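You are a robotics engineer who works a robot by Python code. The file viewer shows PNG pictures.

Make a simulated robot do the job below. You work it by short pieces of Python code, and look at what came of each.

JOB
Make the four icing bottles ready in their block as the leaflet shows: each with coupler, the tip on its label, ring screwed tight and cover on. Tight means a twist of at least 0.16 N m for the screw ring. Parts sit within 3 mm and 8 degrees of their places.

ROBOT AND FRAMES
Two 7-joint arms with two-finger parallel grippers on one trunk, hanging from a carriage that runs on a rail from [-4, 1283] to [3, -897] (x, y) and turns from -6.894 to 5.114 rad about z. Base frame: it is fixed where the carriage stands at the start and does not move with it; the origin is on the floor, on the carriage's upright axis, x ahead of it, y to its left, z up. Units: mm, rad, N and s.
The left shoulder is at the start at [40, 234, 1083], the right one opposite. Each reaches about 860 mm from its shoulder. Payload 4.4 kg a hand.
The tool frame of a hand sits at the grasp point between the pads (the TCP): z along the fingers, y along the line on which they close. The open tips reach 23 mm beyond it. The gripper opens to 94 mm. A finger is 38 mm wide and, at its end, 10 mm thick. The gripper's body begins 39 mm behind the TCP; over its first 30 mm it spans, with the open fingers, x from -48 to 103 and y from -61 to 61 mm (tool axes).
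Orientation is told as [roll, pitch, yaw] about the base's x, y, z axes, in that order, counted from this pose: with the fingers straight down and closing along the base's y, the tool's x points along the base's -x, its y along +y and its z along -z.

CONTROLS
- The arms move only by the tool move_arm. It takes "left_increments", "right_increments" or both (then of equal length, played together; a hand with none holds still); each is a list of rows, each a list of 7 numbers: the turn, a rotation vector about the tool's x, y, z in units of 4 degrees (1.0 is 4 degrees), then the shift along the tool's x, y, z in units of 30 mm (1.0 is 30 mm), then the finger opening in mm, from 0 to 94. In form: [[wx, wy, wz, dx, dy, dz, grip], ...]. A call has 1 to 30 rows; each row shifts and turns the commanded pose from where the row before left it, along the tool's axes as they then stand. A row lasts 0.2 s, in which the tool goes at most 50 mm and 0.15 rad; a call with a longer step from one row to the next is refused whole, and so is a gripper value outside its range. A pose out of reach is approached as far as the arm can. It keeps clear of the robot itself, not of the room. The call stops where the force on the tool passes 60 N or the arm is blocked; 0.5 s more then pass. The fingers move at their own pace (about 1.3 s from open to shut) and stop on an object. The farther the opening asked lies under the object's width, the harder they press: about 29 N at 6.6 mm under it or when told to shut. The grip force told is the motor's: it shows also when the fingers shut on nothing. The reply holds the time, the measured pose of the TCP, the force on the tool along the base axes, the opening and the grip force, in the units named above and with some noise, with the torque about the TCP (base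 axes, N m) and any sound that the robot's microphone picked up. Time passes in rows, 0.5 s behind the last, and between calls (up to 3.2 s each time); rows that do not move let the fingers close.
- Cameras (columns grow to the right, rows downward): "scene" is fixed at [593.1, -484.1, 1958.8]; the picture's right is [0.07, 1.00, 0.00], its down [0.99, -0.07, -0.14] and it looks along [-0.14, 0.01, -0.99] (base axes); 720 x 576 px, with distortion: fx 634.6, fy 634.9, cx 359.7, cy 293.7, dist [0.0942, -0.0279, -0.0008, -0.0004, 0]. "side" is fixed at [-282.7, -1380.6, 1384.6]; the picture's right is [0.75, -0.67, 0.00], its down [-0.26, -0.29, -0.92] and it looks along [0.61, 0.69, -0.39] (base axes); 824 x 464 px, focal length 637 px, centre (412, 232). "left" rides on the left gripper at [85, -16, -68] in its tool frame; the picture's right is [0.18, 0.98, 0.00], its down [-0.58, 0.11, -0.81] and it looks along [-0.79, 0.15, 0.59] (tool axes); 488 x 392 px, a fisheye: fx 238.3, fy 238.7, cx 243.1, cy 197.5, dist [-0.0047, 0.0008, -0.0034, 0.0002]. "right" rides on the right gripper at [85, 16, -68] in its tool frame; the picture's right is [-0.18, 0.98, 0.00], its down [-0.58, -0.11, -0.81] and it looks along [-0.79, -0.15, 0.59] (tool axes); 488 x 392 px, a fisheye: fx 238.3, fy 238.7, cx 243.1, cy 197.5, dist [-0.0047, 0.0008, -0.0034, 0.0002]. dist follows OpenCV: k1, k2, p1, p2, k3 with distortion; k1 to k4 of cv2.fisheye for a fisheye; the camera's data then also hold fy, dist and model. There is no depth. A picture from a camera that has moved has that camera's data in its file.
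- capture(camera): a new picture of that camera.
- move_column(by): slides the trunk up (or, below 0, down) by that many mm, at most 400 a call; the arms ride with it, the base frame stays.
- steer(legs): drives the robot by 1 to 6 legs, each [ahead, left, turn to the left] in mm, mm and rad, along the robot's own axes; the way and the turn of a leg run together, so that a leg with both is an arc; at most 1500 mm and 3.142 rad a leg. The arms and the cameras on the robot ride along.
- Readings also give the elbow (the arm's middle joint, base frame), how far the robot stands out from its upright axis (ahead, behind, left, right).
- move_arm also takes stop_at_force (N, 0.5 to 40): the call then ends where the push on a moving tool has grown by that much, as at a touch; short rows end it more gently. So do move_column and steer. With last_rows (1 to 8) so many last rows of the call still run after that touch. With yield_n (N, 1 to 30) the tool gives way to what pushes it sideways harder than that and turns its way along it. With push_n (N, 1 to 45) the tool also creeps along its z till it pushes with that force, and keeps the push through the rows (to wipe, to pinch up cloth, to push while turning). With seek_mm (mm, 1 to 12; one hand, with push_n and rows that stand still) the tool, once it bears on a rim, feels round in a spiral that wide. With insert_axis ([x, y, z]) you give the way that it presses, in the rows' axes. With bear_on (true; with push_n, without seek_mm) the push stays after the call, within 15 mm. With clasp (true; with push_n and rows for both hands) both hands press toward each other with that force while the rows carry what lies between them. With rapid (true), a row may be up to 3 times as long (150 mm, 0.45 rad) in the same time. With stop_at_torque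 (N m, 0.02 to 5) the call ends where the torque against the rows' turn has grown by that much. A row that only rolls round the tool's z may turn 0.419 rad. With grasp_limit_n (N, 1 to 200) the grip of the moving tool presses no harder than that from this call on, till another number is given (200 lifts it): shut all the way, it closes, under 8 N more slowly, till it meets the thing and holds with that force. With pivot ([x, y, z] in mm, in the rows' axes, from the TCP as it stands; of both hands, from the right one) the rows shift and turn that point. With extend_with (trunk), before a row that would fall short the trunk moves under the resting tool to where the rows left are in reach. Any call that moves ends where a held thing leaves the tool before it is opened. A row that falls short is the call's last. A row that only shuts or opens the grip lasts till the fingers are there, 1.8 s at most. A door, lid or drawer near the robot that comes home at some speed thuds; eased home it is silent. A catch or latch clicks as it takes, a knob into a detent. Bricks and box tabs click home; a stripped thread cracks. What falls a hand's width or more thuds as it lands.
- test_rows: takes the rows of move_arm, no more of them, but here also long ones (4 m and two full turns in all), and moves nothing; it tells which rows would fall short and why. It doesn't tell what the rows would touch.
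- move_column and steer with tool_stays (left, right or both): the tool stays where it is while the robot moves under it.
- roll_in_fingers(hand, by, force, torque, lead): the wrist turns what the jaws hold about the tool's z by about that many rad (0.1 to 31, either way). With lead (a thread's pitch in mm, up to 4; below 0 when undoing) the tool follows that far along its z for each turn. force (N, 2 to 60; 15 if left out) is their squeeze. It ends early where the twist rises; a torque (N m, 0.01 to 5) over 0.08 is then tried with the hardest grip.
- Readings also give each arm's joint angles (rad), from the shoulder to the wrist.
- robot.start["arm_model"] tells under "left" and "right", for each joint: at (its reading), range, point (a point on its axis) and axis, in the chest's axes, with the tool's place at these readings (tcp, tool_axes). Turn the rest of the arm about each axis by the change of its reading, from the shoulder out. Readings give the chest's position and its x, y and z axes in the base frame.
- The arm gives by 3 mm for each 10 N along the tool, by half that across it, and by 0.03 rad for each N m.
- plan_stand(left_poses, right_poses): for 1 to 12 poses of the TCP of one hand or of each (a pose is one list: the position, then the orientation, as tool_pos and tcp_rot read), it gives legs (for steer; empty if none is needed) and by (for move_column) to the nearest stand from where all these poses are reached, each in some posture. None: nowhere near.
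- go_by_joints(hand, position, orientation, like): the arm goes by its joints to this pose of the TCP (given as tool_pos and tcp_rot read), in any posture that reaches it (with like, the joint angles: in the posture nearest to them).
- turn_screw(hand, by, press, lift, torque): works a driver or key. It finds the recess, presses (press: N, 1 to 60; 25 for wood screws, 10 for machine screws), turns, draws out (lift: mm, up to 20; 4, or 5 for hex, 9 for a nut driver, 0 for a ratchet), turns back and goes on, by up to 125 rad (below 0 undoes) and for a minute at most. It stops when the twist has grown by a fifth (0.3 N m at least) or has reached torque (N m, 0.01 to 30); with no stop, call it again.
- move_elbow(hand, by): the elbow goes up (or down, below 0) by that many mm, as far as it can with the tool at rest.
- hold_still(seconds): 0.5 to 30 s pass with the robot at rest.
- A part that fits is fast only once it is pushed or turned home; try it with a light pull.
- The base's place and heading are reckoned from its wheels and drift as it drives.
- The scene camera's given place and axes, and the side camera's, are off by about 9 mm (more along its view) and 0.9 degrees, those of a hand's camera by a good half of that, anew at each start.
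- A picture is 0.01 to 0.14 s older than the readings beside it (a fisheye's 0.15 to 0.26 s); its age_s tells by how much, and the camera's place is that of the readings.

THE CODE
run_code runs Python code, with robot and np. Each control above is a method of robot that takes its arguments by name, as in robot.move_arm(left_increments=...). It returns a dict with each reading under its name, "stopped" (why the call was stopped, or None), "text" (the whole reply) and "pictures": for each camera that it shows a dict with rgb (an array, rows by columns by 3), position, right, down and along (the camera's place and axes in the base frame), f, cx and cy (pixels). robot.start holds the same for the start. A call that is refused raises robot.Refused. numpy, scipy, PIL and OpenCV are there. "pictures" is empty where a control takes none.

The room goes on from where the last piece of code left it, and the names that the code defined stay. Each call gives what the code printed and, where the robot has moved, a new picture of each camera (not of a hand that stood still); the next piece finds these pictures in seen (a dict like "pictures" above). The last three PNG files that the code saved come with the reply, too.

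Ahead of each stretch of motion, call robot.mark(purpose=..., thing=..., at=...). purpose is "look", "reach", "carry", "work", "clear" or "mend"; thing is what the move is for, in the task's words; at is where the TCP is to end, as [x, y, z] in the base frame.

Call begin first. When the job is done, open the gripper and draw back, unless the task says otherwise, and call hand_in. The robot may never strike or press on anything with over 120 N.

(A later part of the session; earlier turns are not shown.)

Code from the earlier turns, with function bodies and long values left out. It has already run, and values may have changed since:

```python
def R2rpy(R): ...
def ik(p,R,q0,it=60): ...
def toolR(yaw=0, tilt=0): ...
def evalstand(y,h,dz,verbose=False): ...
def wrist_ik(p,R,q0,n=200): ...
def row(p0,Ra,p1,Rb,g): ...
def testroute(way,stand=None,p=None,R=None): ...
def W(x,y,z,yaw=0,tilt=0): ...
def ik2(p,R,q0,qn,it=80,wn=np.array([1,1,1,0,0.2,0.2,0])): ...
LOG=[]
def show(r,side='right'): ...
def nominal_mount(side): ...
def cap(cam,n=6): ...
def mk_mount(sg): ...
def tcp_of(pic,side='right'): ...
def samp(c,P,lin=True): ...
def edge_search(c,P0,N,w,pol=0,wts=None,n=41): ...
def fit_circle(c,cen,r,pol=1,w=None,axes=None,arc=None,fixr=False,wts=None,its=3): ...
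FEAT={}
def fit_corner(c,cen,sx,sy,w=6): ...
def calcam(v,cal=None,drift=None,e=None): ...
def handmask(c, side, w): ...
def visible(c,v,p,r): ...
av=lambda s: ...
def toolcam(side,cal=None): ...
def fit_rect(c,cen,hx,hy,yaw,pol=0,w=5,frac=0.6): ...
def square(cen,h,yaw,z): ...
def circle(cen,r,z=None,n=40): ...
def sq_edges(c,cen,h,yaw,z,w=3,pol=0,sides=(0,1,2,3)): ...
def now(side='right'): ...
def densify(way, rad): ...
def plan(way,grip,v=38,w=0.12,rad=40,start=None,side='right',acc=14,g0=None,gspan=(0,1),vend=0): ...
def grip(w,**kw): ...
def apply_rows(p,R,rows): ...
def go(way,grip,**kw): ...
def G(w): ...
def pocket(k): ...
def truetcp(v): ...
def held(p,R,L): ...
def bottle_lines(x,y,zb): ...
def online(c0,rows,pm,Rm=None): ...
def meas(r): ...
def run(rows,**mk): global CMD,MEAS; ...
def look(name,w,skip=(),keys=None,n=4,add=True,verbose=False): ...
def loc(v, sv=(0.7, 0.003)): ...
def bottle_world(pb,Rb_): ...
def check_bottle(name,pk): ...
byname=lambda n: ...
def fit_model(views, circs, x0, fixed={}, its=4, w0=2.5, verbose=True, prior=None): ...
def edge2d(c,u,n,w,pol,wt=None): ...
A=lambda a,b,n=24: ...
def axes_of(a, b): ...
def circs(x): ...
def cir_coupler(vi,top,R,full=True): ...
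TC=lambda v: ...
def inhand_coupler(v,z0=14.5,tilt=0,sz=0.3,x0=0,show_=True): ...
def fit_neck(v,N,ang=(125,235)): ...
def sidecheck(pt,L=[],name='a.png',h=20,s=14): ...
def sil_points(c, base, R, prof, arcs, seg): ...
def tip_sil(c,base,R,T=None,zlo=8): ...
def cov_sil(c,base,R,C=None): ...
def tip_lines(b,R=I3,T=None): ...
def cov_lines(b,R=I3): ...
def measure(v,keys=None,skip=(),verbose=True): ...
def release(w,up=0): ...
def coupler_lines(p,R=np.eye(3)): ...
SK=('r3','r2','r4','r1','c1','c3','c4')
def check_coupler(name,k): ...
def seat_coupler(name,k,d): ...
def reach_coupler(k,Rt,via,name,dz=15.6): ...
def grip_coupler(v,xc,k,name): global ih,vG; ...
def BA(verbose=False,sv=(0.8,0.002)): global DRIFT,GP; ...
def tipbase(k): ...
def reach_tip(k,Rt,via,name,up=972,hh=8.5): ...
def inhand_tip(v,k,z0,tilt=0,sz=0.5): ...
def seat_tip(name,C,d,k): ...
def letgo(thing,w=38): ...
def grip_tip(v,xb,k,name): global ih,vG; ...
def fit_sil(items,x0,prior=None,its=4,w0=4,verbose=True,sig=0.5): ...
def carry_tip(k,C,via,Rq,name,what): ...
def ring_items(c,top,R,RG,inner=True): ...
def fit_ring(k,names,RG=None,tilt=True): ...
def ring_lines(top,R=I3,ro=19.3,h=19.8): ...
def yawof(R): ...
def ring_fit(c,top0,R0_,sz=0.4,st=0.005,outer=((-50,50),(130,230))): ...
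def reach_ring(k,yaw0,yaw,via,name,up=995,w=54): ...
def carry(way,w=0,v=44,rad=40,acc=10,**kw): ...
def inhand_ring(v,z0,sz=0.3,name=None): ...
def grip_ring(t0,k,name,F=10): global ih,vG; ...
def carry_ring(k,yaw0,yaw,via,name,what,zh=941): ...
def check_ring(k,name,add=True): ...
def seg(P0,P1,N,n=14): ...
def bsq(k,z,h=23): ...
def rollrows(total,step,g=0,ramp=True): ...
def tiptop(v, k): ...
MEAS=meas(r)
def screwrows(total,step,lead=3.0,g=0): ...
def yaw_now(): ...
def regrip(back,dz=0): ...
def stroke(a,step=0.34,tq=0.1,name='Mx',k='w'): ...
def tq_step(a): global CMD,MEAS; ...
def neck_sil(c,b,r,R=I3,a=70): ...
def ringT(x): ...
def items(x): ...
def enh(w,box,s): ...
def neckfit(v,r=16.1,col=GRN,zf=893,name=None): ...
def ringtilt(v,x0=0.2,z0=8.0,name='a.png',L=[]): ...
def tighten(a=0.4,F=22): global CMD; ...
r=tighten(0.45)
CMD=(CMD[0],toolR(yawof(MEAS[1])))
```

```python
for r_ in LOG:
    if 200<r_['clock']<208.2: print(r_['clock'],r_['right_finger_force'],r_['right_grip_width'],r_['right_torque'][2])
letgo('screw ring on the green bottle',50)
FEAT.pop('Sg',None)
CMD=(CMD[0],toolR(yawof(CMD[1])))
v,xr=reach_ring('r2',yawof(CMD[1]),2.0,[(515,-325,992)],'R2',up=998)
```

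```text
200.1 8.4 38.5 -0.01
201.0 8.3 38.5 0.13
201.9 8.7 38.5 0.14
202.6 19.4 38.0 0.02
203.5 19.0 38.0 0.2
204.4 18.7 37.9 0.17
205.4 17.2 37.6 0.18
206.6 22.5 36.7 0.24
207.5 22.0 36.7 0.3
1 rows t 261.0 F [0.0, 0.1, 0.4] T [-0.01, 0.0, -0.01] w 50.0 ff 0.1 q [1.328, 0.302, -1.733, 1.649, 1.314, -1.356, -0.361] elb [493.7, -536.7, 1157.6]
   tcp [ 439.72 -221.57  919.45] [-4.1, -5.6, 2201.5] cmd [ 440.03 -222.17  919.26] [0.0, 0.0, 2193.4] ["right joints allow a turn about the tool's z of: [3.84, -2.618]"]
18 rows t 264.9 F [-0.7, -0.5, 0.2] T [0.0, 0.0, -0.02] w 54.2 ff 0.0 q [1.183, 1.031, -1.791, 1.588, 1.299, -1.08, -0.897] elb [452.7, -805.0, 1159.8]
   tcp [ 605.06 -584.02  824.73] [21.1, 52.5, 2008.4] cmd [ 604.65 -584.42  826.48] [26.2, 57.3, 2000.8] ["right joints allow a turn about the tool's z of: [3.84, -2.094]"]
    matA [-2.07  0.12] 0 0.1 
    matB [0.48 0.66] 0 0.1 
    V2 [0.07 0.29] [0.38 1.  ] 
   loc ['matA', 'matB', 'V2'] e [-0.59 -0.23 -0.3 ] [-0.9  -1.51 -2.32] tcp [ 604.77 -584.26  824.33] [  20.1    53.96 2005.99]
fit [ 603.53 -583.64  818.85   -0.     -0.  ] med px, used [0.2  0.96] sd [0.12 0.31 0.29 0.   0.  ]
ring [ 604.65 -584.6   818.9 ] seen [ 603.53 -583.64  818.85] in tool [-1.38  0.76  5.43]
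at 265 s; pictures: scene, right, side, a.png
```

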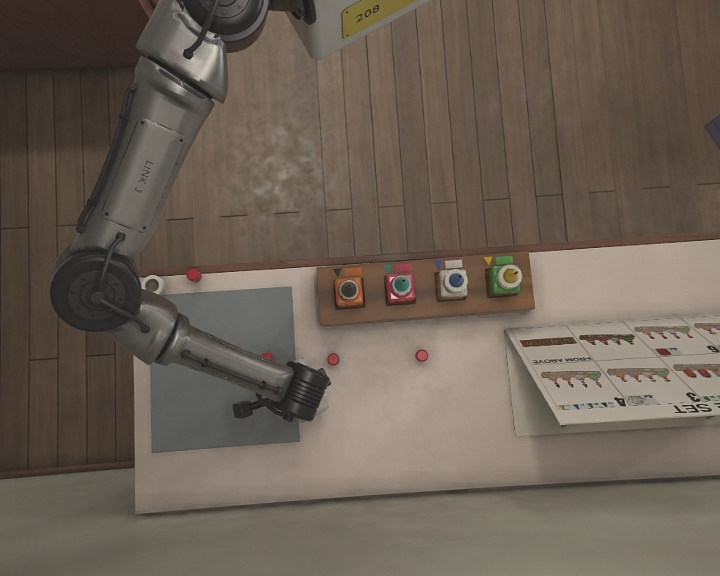

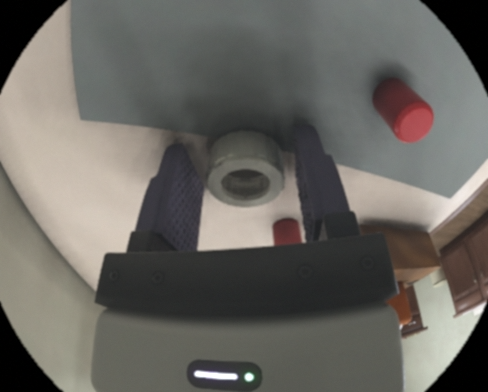

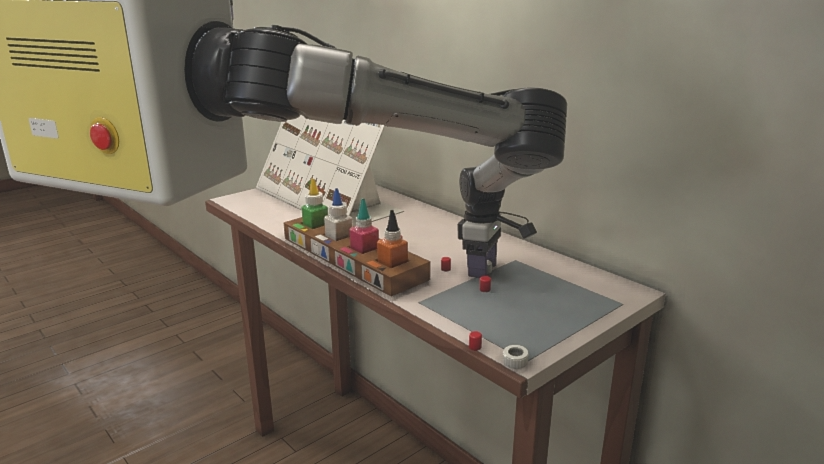

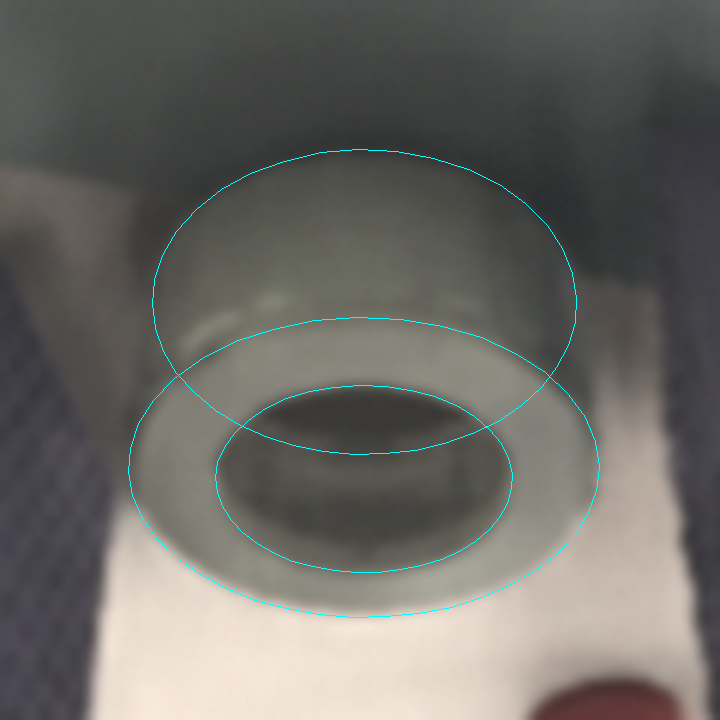

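```python
robot.mark(purpose='reach',thing='screw ring',at=[603.5,-583.6,826.5])
r=run([row(*CMD,CMD[0]+CMD[1]@[-1.3,0.9,-1.5],CMD[1],48),G(0)],grasp_limit_n=10)
assert 34<r['right_grip_width']<41
vG=look('G2',r['right_grip_width'],skip=('r2',),add=False); FEAT.pop('r2',None)
p,R=loc(vG); z0=(R.T@(np.array([603.53,-583.64,818.85])-p))[2]; print(z0)
ih=inhand_ring(vG,z0,sz=0.5,name='b.png'); print(ih)
```

```text
2 rows t 266.8 F [-0.1, -0.6, -1.4] T [-0.02, -0.02, -0.03] w 37.2 ff 8.2 q [1.183, 1.031, -1.789, 1.595, 1.295, -1.084, -0.887] elb [452.5, -805.7, 1160.0]
   tcp [ 604.54 -582.5   825.77] [22.3, 52.6, 2004.4] cmd [ 603.29 -583.52  827.93] [26.2, 57.3, 2000.8] ["right joints allow a turn about the tool's z of: [3.84, -2.094]"]
   loc ['matA', 'matB', 'V2'] e [-0.9  -0.41  0.06] [-0.93 -1.99 -1.98] tcp [ 603.95 -582.94  825.71] [  20.92   54.26 2002.32]
6.885011946921615
fit [-0.5  -0.26  6.99 -0.01  0.01] med px, used [0.22 0.92] sd [0.48 0.12 0.42 0.01 0.01]
(array([-0.5 , -0.26,  6.99]), array([[-1.  , -0.  , -0.01],
       [ 0.  ,  1.  , -0.01],
       [ 0.01, -0.01, -1.  ]]))
at 267 s; pictures: scene, right, side, b.png
```

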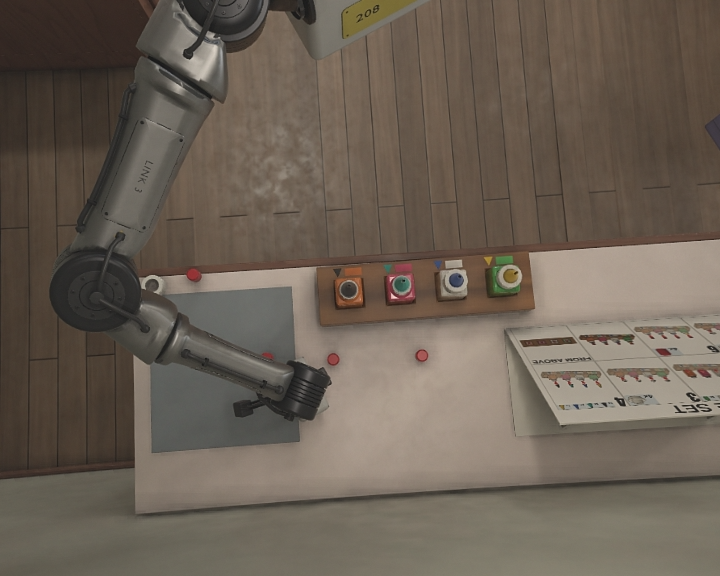

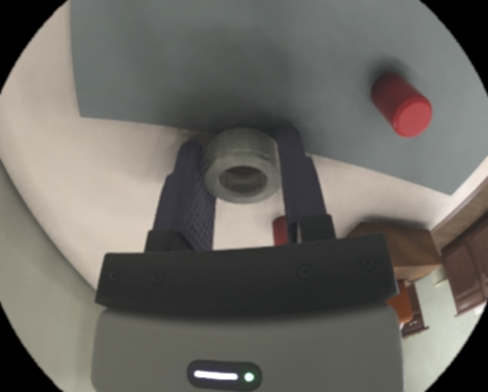

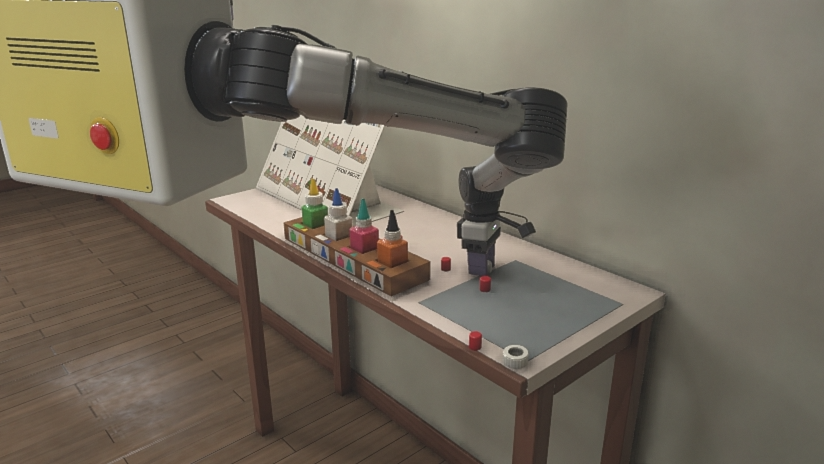

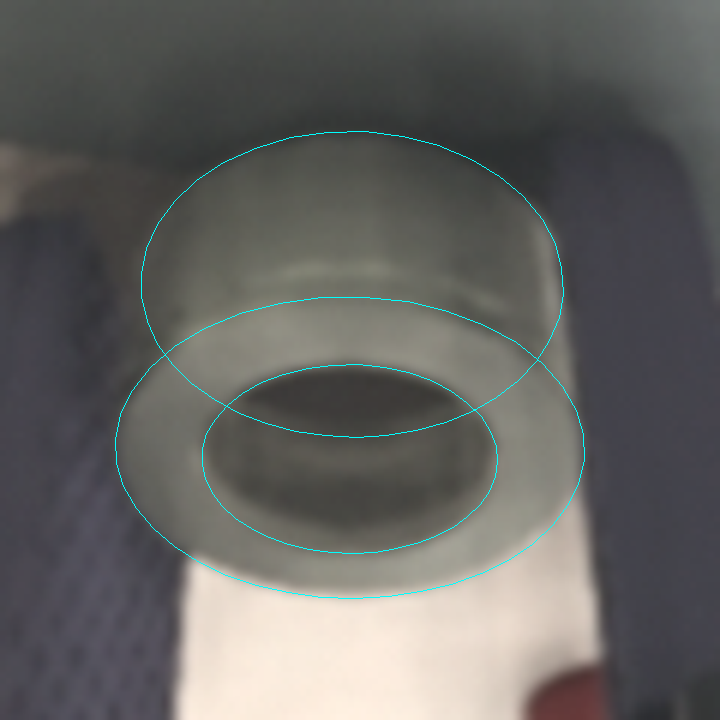

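```python
v,d=carry_ring('p',2.0,4.3,[(520,-475,990)],'Kp','pink',zh=939.5); print(d)
PNK=(-0.4,1.0,0.3)
x=neckfit(v,col=PNK); y=ringtilt(v,ih[0][0],ih[0][2],'b.png',[circle((x[0],x[1],v['tcp'][0][2]-893),x[2])])
```

```text
23 rows t 271.7 F [-0.1, -0.2, -1.0] T [0.0, 0.0, 0.01] w 37.2 ff 8.7 q [1.428, 0.771, -1.861, 2.119, 1.271, -1.293, -2.456] elb [497.5, -708.8, 1197.2]
   tcp [ 442.42 -400.77  937.87] [-1.5, 2.6, -1974.9] cmd [ 442.67 -401.51  938.49] [0.0, 0.0, -1983.2] ["right joints allow a turn about the tool's z of: [5.76, -0.524]"]
    Lp [-1.78  0.04] [ 7.  14.7] 1.05 REJ
    matC [ 3.59 -1.75] 0 0.1 
    V2 [ 0.91 -0.46] [0.09 1.  ] 
    V3 [0.02 0.3 ] [0.2 1. ] 
   loc ['matC', 'V2', 'V3'] e [ 0.31 -0.22  0.05] [ 1.14 -0.34 -3.6 ] tcp [ 442.49 -400.73  937.83] [   -1.65     3.77 -1978.46]
fit [-0.49 -0.37  6.89 -0.01 -0.01] med px, used [0.24 0.64] sd [0.32 0.11 0.28 0.01 0.01]
ring top [ 442.06 -401.05  930.84] axis [-0.01 -0.01  1.  ] bottle axis [ 442.23 -401.86  907.87]
fit [ 439.25 -403.71] med px, used [0.3 1. ] sd [0.18 0.24]
tip seen at [ 439.25 -403.71]
[  0.18  -0.81 -22.97]
neck in tool [-1.87 -1.04 16.1 ] (0.099828855500979, 1.0)
fit [-0.42 -0.43  0.01  7.  ] med px, used [0.19 1.  ] sd [0.18 0.08 0.01 0.18]
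top [-0.48 -0.43  7.  ] bottom [-0.32 -0.43 26.6 ]
at 272 s; pictures: scene, right, side, a.png, b.png
```

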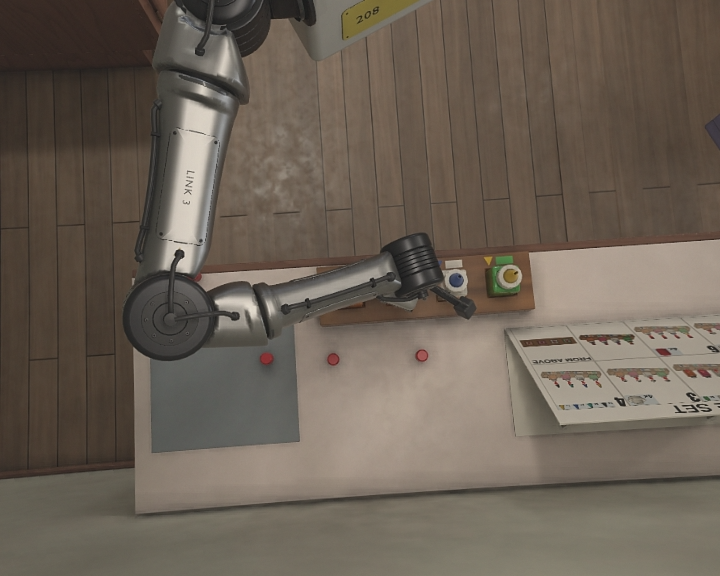

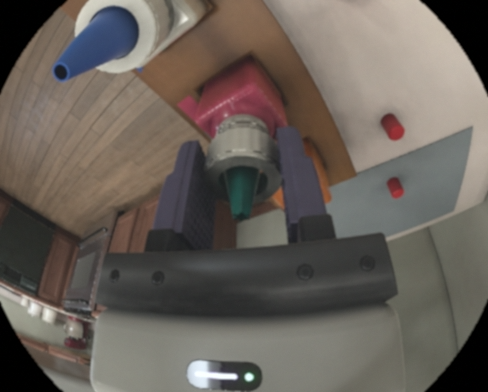

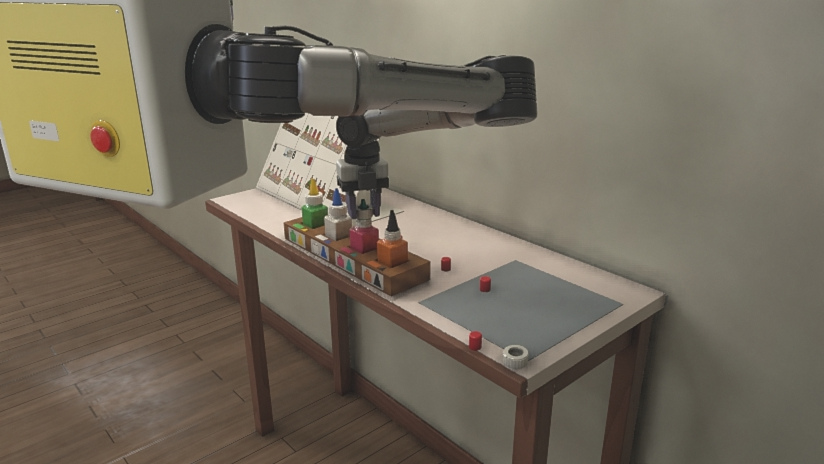

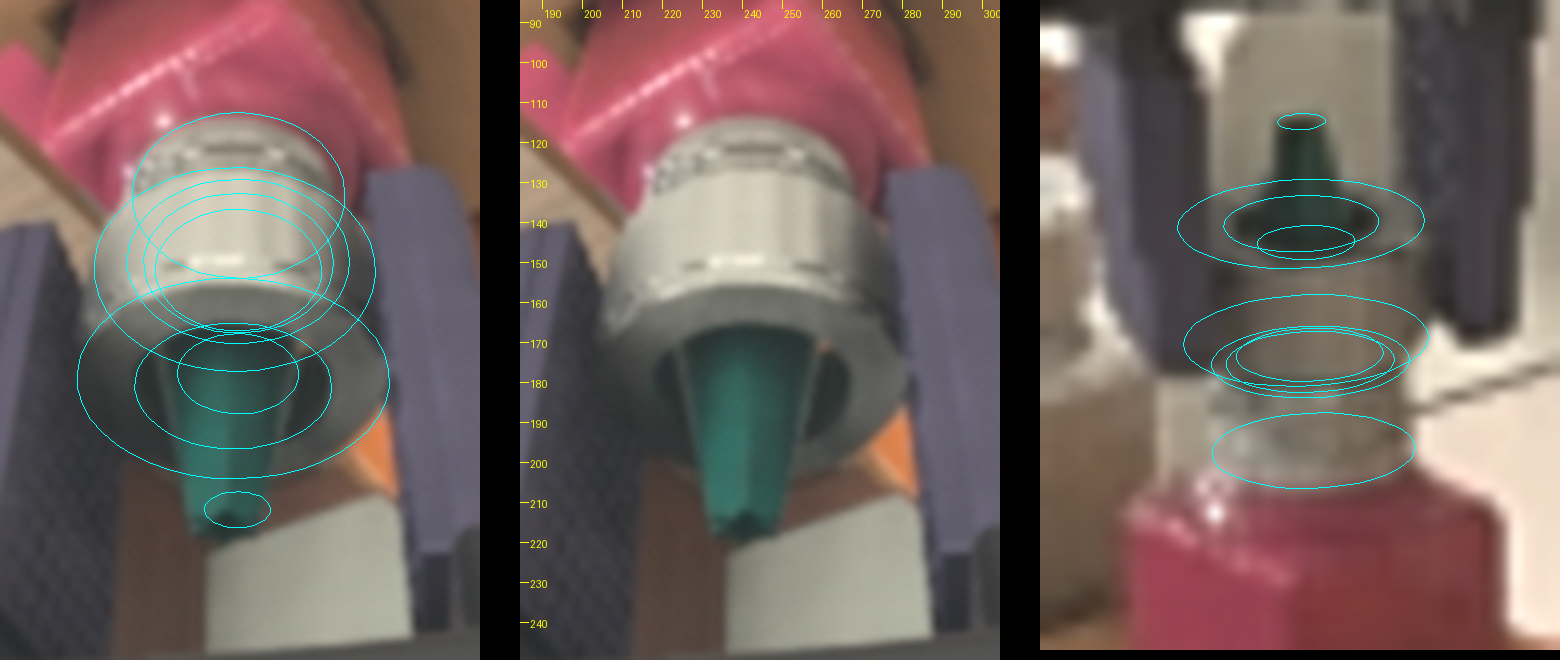

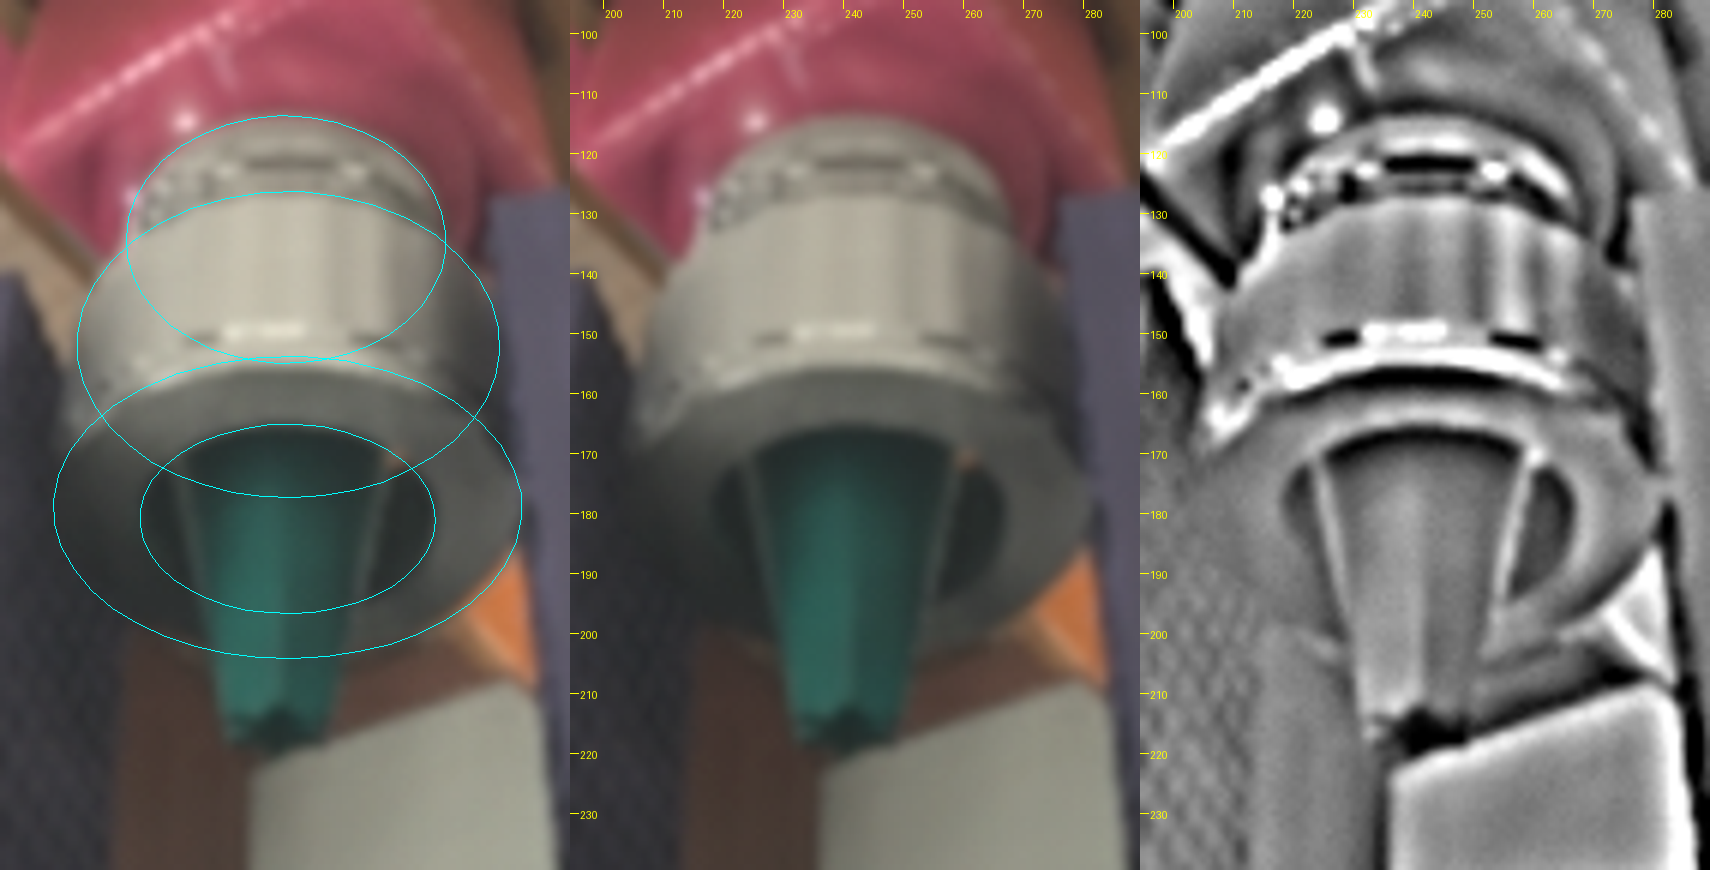

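```python
r=run([[0,0,0,-1.0/30,-0.3/30,0.5/30,0],[0,0,0,-1.0/30,-0.3/30,0.6/30,0],G(0)])
v=look('Kp2',38,skip=SK+('Sp',),add=False)
x=neckfit(v,col=PNK); y=ringtilt(v,ih[0][0],ih[0][2],'b.png',[circle((x[0],x[1],v['tcp'][0][2]-893),x[2])])
```

```text
3 rows t 272.4 F [0.1, -0.5, 1.0] T [-0.02, 0.02, 0.02] w 37.2 ff 8.7 q [1.426, 0.777, -1.862, 2.124, 1.265, -1.292, -2.452] elb [499.3, -711.8, 1195.4]
   tcp [ 440.22 -402.89  936.64] [-2.4, 3.6, -1975.8] cmd [ 441.32 -403.1   937.39] [0.0, 0.0, -1983.2] ["right joints allow a turn about the tool's z of: [5.76, -0.524]"]
neck in tool [-0.09 -0.45 16.09] (0.1443325842099364, 1.0)
fit [-0.42 -0.45  0.01  7.09] med px, used [0.17 0.93] sd [0.18 0.08 0.01 0.19]
top [-0.5  -0.45  7.09] bottom [-0.3  -0.45 26.69]
at 272 s; pictures: scene, side, b.png
```

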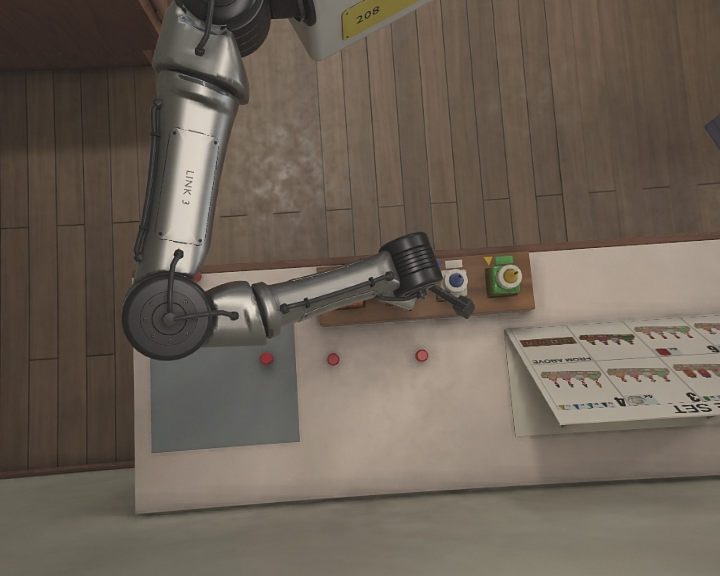

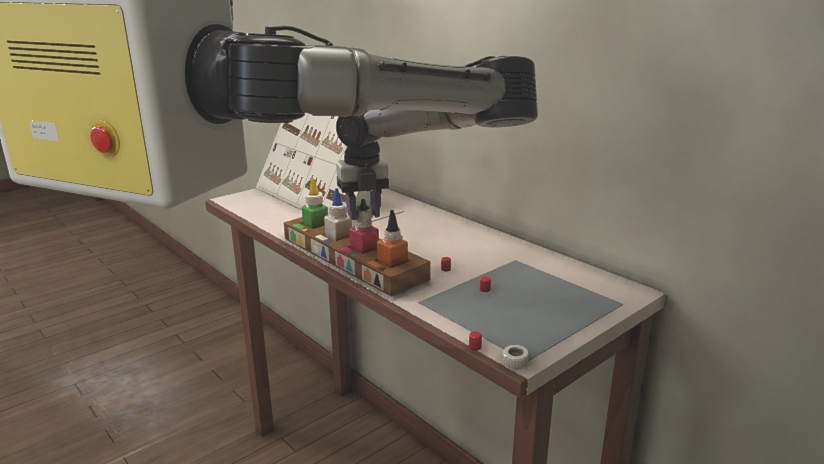

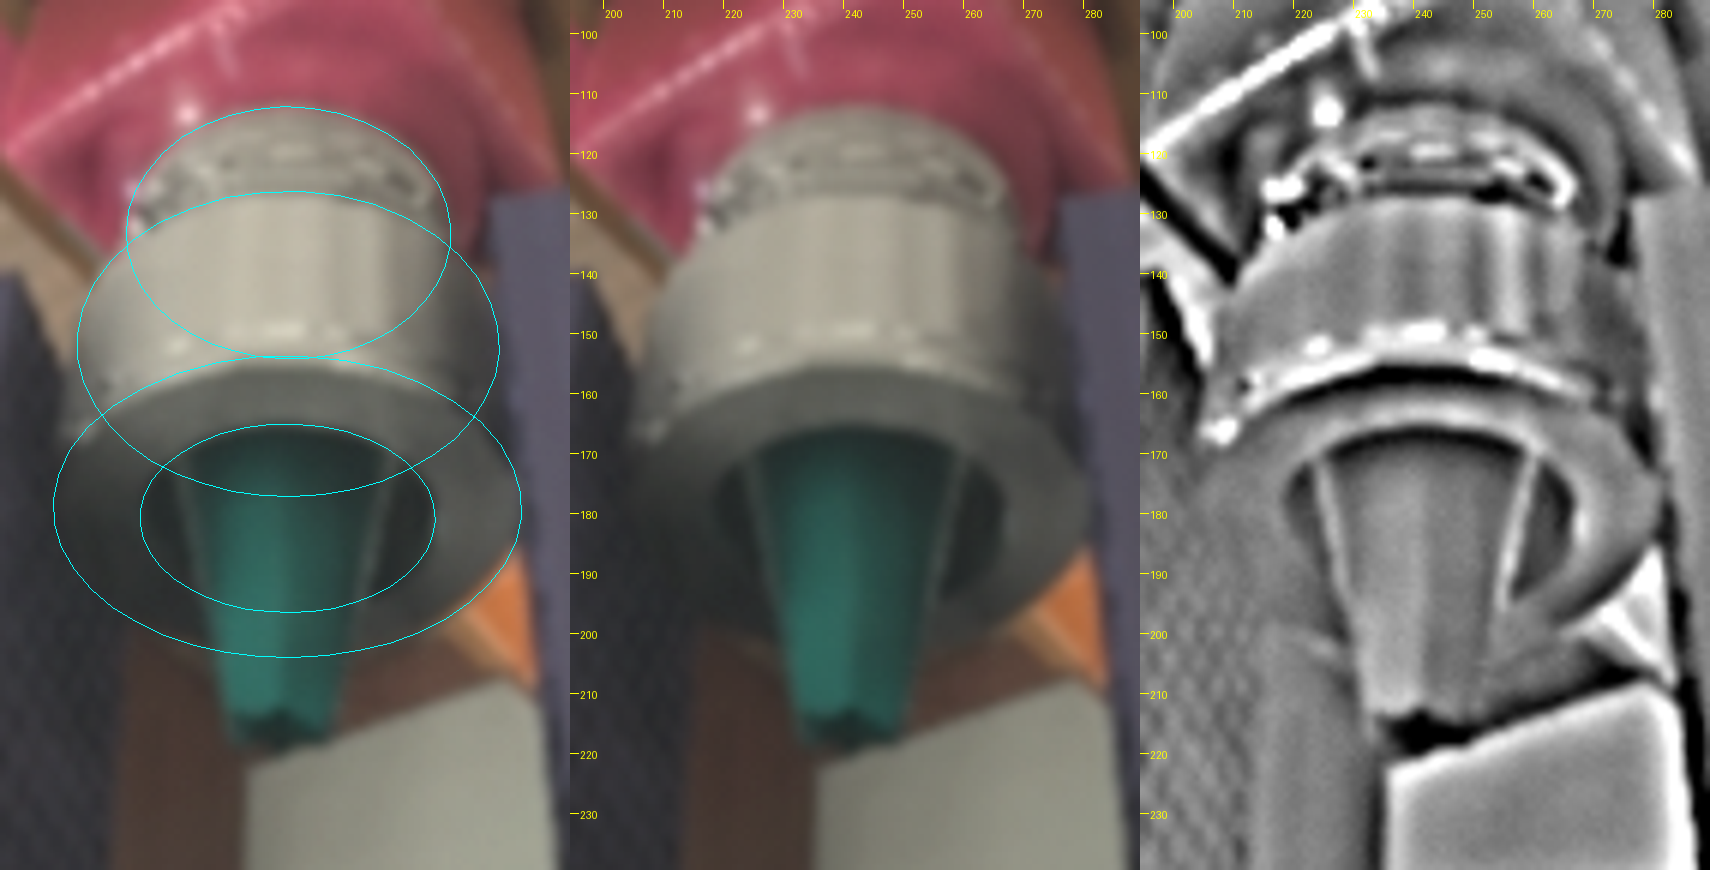

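```python
r=run([[0,0,0,-0.25/30,-0.1/30,1.4/30,0]]+[[0,0,0,0,0,1.4/30,0]]*7,stop_at_force=4.5)
v=look('Kp3',38,skip=SK+('Sp',),add=False)
x=neckfit(v,col=PNK); y=ringtilt(v,ih[0][0],ih[0][2],'b.png')
```

```text
8 rows t 274.5 F [0.5, 1.5, 0.6] T [0.05, 0.0, 0.01] w 37.1 ff 8.5 q [1.412, 0.773, -1.868, 2.115, 1.251, -1.283, -2.454] elb [500.2, -710.8, 1192.1]
   tcp [ 441.08 -402.5   929.87] [-3.7, 3.9, -1976.1] cmd [ 441.12 -403.29  929.86] [0.0, 0.0, -1983.2] ["right joints allow a turn about the tool's z of: [5.76, -0.524]", "stopped in row 8 (right hand): the force on the tool changed by as much as was asked; the commanded pose now lies on the row's line, as far along as the tool got"]
neck in tool [-0.54 -0.17 16.1 ] (0.132742913003975, 0.9166666666666666)
fit [-0.41 -0.38 -0.    7.07] med px, used [0.2  0.93] sd [0.19 0.09 0.01 0.19]
top [-0.4  -0.38  7.07] bottom [-0.42 -0.38 26.67]
at 274 s; pictures: scene, right, side, b.png
```

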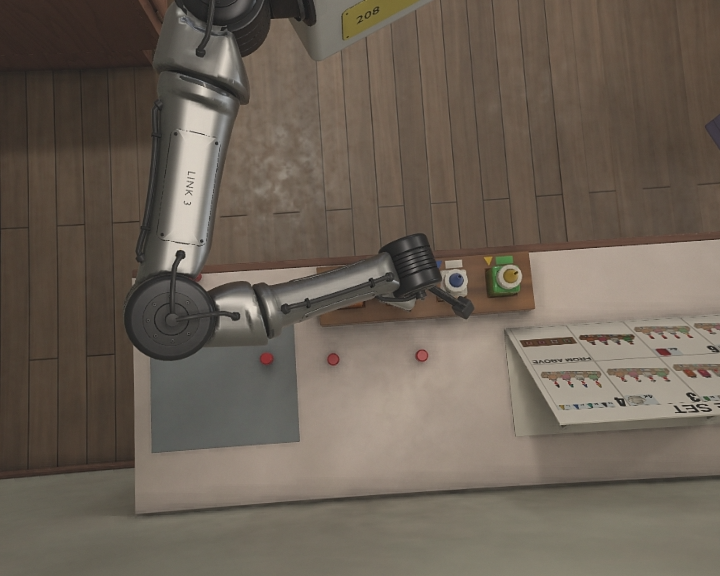

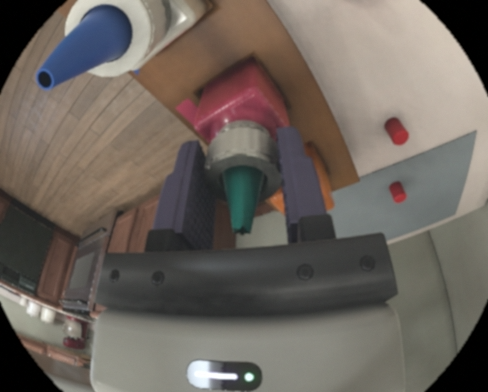

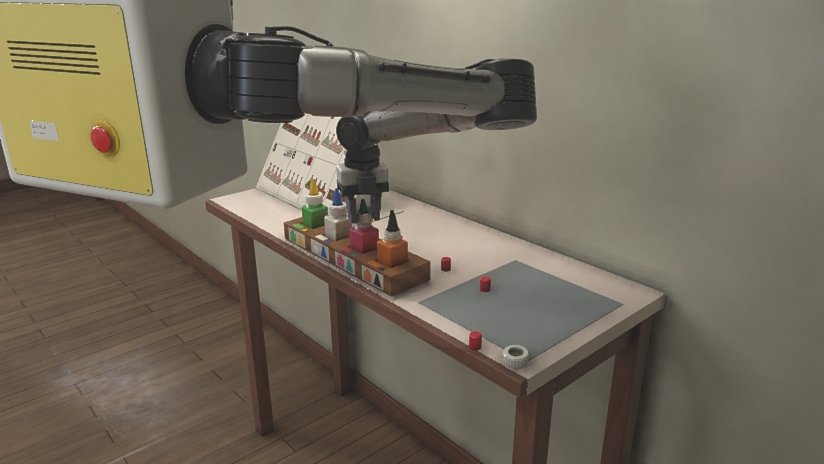

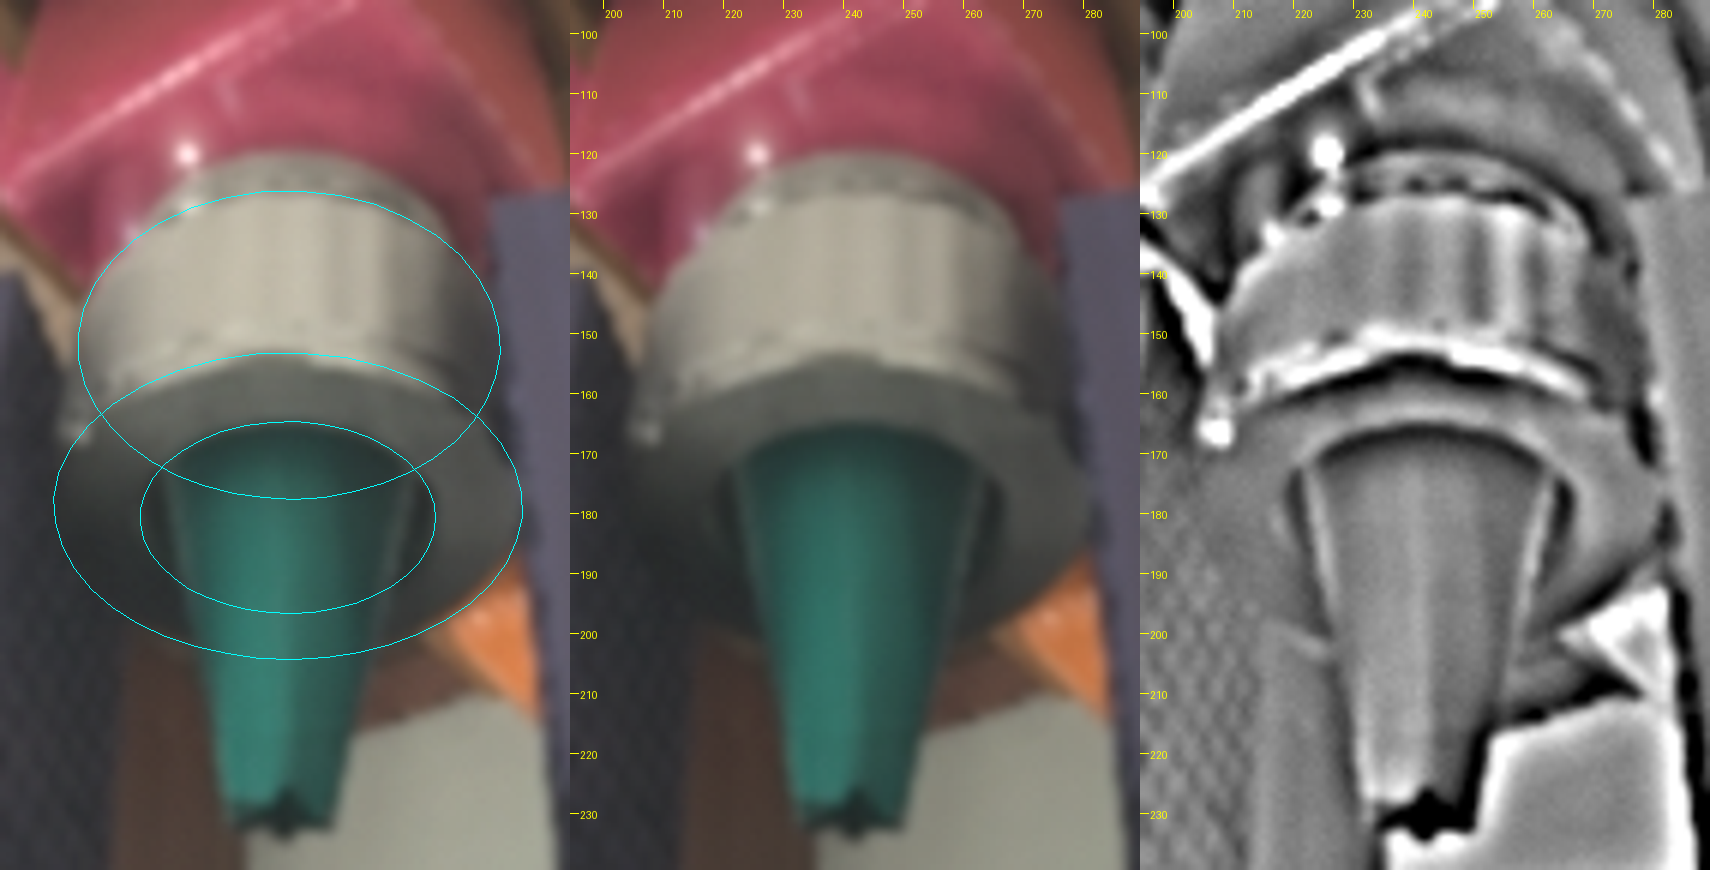

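```python
robot.mark(purpose='work',thing='screw ring on the pink bottle, turn clockwise',at=[441.1,-403.0,919.5])
ih=(np.array([-0.4,-0.4,7.05]),ih[1])
r=stroke(5.6,step=0.34,name='Mp1',k='p'); print(r['stopped'])
```

```text
18 rows t 278.5 F [1.4, 0.6, 0.2] T [0.02, -0.06, 0.04] w 37.2 ff 8.3 q [0.85, 0.756, -1.192, 2.115, 1.056, -1.691, 2.971] elb [445.8, -731.1, 1062.7]
   tcp [ 440.63 -402.53  926.82] [6.7, 4.1, -1298.1] cmd [ 441.12 -403.29  927.19] [0.0, 0.0, -1300.0] ["right joints allow a turn about the tool's z of: [0.175, -6.109]"]
fit [ 0.49 -0.17  6.57  0.   -0.01] med px, used [0.13 0.54] sd [0.65 0.14 0.6  0.01 0.01]
turned 5.61 dz -3.05 ring top over tip base 10.53 [-0.29 -0.5  17.8 ]
None
at 278 s; pictures: scene, right, side, a.png
```

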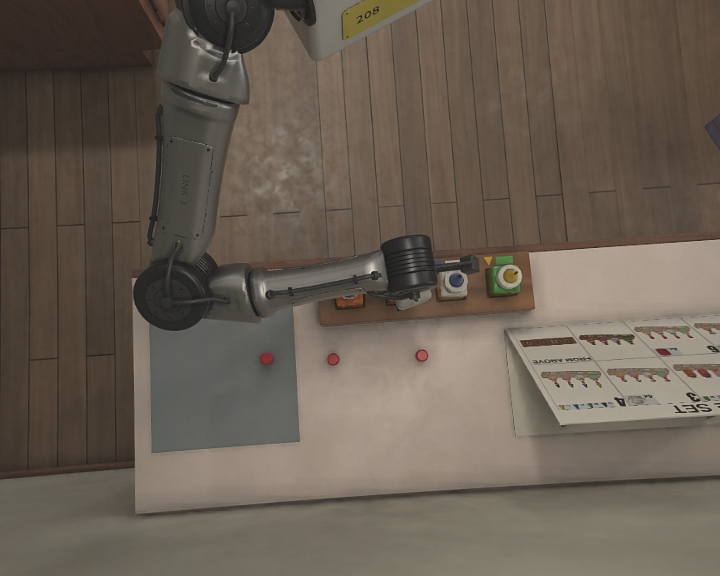

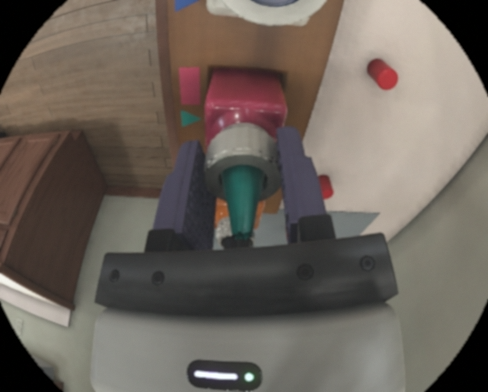

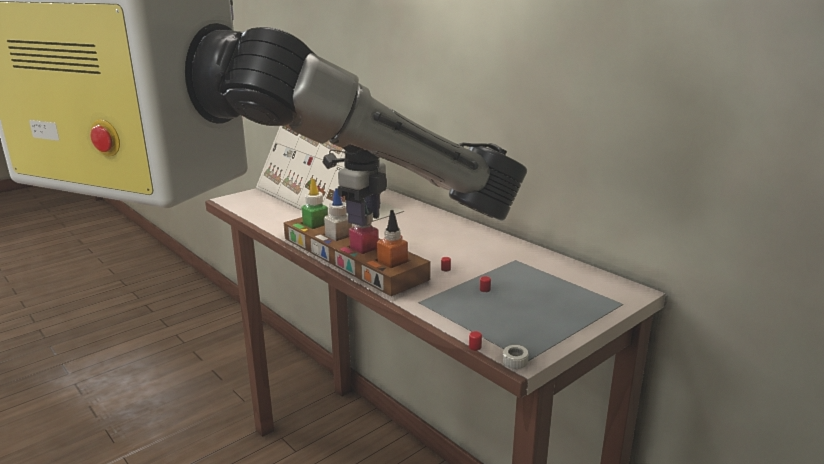

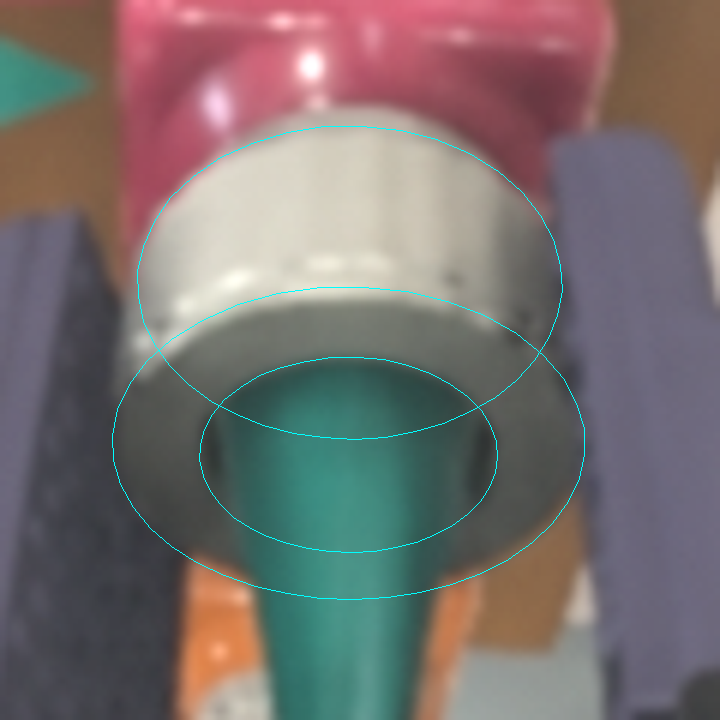

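```python
regrip(5.6,0.3)
r=run(screwrows(5.55,0.34),stop_at_torque=0.1)
if r['stopped'] is None:
    regrip(5.6,0.3)
    r=stroke(5.6,step=0.34,name='Mp3',k='p')
print(r['stopped'])
```

```text
17 rows t 283.8 F [1.0, 0.0, -0.1] T [0.0, 0.0, 0.01] w 37.2 ff 8.5 q [1.405, 0.768, -1.873, 2.11, 1.239, -1.283, -2.447] elb [496.5, -708.8, 1190.7]
   tcp [ 440.23 -402.85  926.98] [0.4, 0.2, -1978.9] cmd [ 441.12 -403.29  927.49] [0.0, 0.0, -1983.2] ["right joints allow a turn about the tool's z of: [5.76, -0.524]"]
18 rows t 287.8 F [2.1, -0.5, 2.1] T [0.02, -0.01, 0.07] w 37.0 ff 8.1 q [0.859, 0.757, -1.21, 2.108, 1.059, -1.681, 2.922] elb [444.6, -730.8, 1064.4]
   tcp [ 440.29 -402.66  923.59] [3.1, 4.1, -1248.3] cmd [ 441.12 -403.29  924.84] [0.0, 0.0, -1250.0] ["right joints allow a turn about the tool's z of: [0.349, -6.109]"]
17 rows t 293.0 F [-0.1, 0.1, 0.2] T [0.03, 0.02, 0.01] w 37.3 ff 8.4 q [1.41, 0.764, -1.888, 2.107, 1.237, -1.269, -2.496] elb [498.5, -708.5, 1190.9]
   tcp [ 440.13 -402.51  922.09] [-0.5, 1.7, -1928.9] cmd [ 441.12 -403.29  925.14] [0.0, 0.0, -1933.2] ["right joints allow a turn about the tool's z of: [5.934, -0.524]"]
18 rows t 297.1 F [0.7, 0.8, 2.3] T [0.03, 0.07, 0.02] w 37.3 ff 7.6 q [0.841, 0.756, -1.201, 2.101, 1.044, -1.679, 2.913] elb [444.5, -732.1, 1059.2]
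   tcp [ 441.6  -402.43  919.12] [3.9, 2.1, -1249.4] cmd [ 441.12 -403.29  922.46] [0.0, 0.0, -1250.0] ["right joints allow a turn about the tool's z of: [0.349, -6.109]"]
fit [ 0.8  -0.47  5.21  0.   -0.02] med px, used [0.15 0.44] sd [0.66 0.2  0.61 0.01 0.01]
turned 5.6 dz -2.97 ring top over tip base 4.04 [-0.4  -0.28 10.33]
None
at 297 s; pictures: scene, right, side, a.png
```

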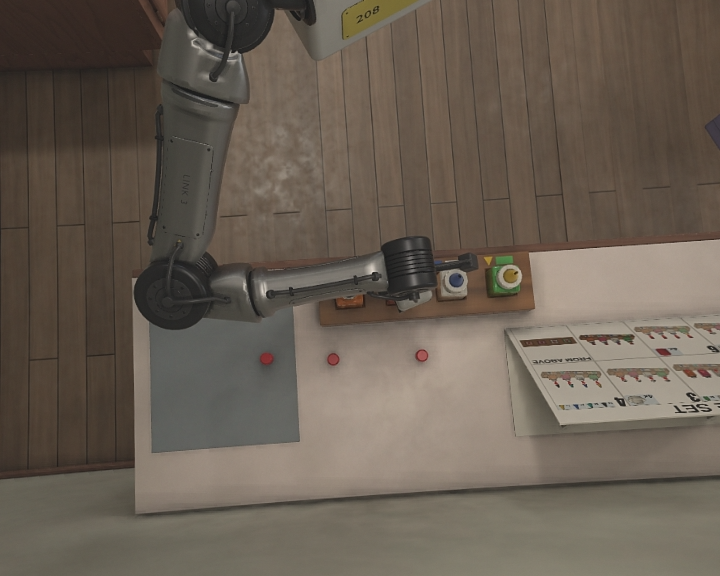

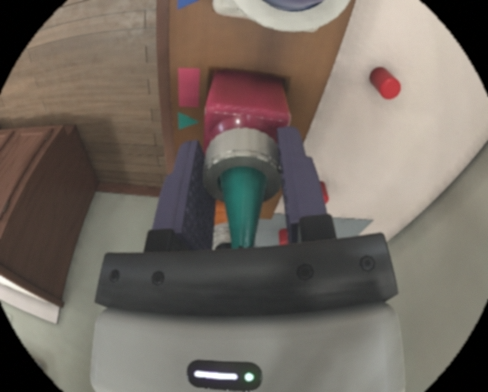

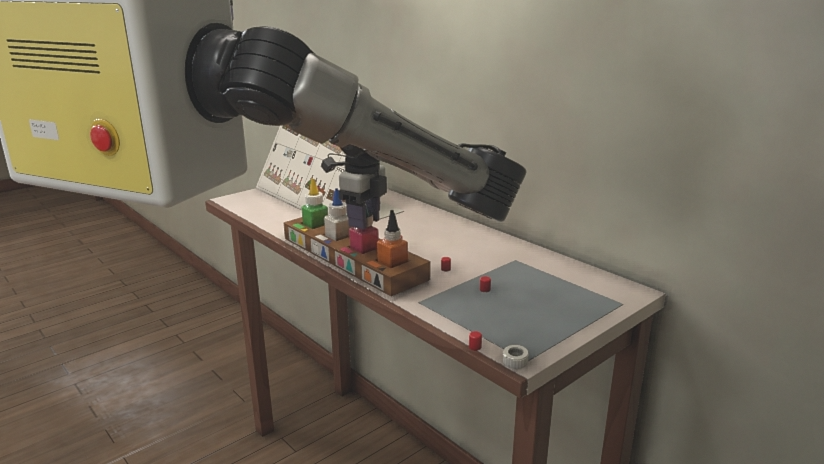

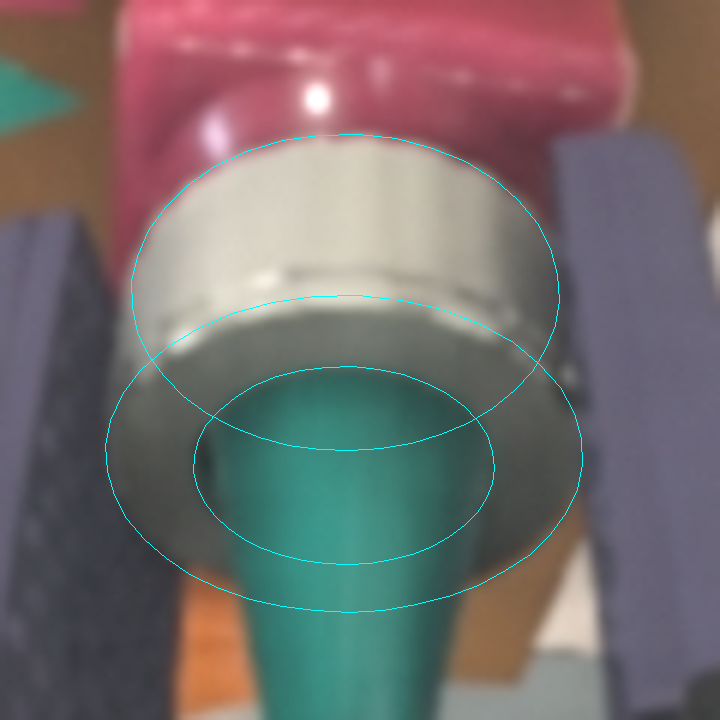

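```python
regrip(5.4,1.5)
r=stroke(4.8,step=0.22,name='Mp4',k='p'); print(r['stopped'])
```

```text
17 rows t 302.3 F [-0.9, 0.6, -0.1] T [0.01, 0.05, -0.02] w 38.6 ff 8.4 q [1.382, 0.77, -1.864, 2.105, 1.223, -1.278, -2.306] elb [496.0, -707.8, 1183.5]
   tcp [ 440.13 -403.27  921.  ] [-2.4, 4.4, -2124.5] cmd [ 441.12 -403.29  923.96] [0.0, 0.0, -2133.2] ["right joints allow a turn about the tool's z of: [5.76, -0.698]"]
23 rows t 304.8 F [-0.8, 1.1, 1.1] T [0.1, 0.0, 0.0] w 38.6 ff 8.4 q [1.22, 0.796, -1.66, 2.107, 1.176, -1.4, -0.565] elb [486.3, -722.4, 1146.0]
   tcp [ 440.88 -401.36  921.08] [-10.6, -7.1, 2366.3] cmd [ 441.12 -403.29  923.11] [0.0, 0.0, 2366.4] ["right joints allow a turn about the tool's z of: [3.84, -2.443]", 'stopped in row 11 (right hand): the torque grew by the amount asked; the commanded pose is now the measured one']
fit [ 1.29  0.03  6.02 -0.   -0.01] med px, used [0.26 0.46] sd [0.66 0.13 0.6  0.01 0.01]
turned 1.79 dz 0.08 ring top over tip base 6.7 [-0.4  -0.23 14.25]
stopped in row 11 (right hand): the torque grew by the amount asked; the commanded pose is now the measured one
at 305 s; pictures: scene, right, side, a.png
```

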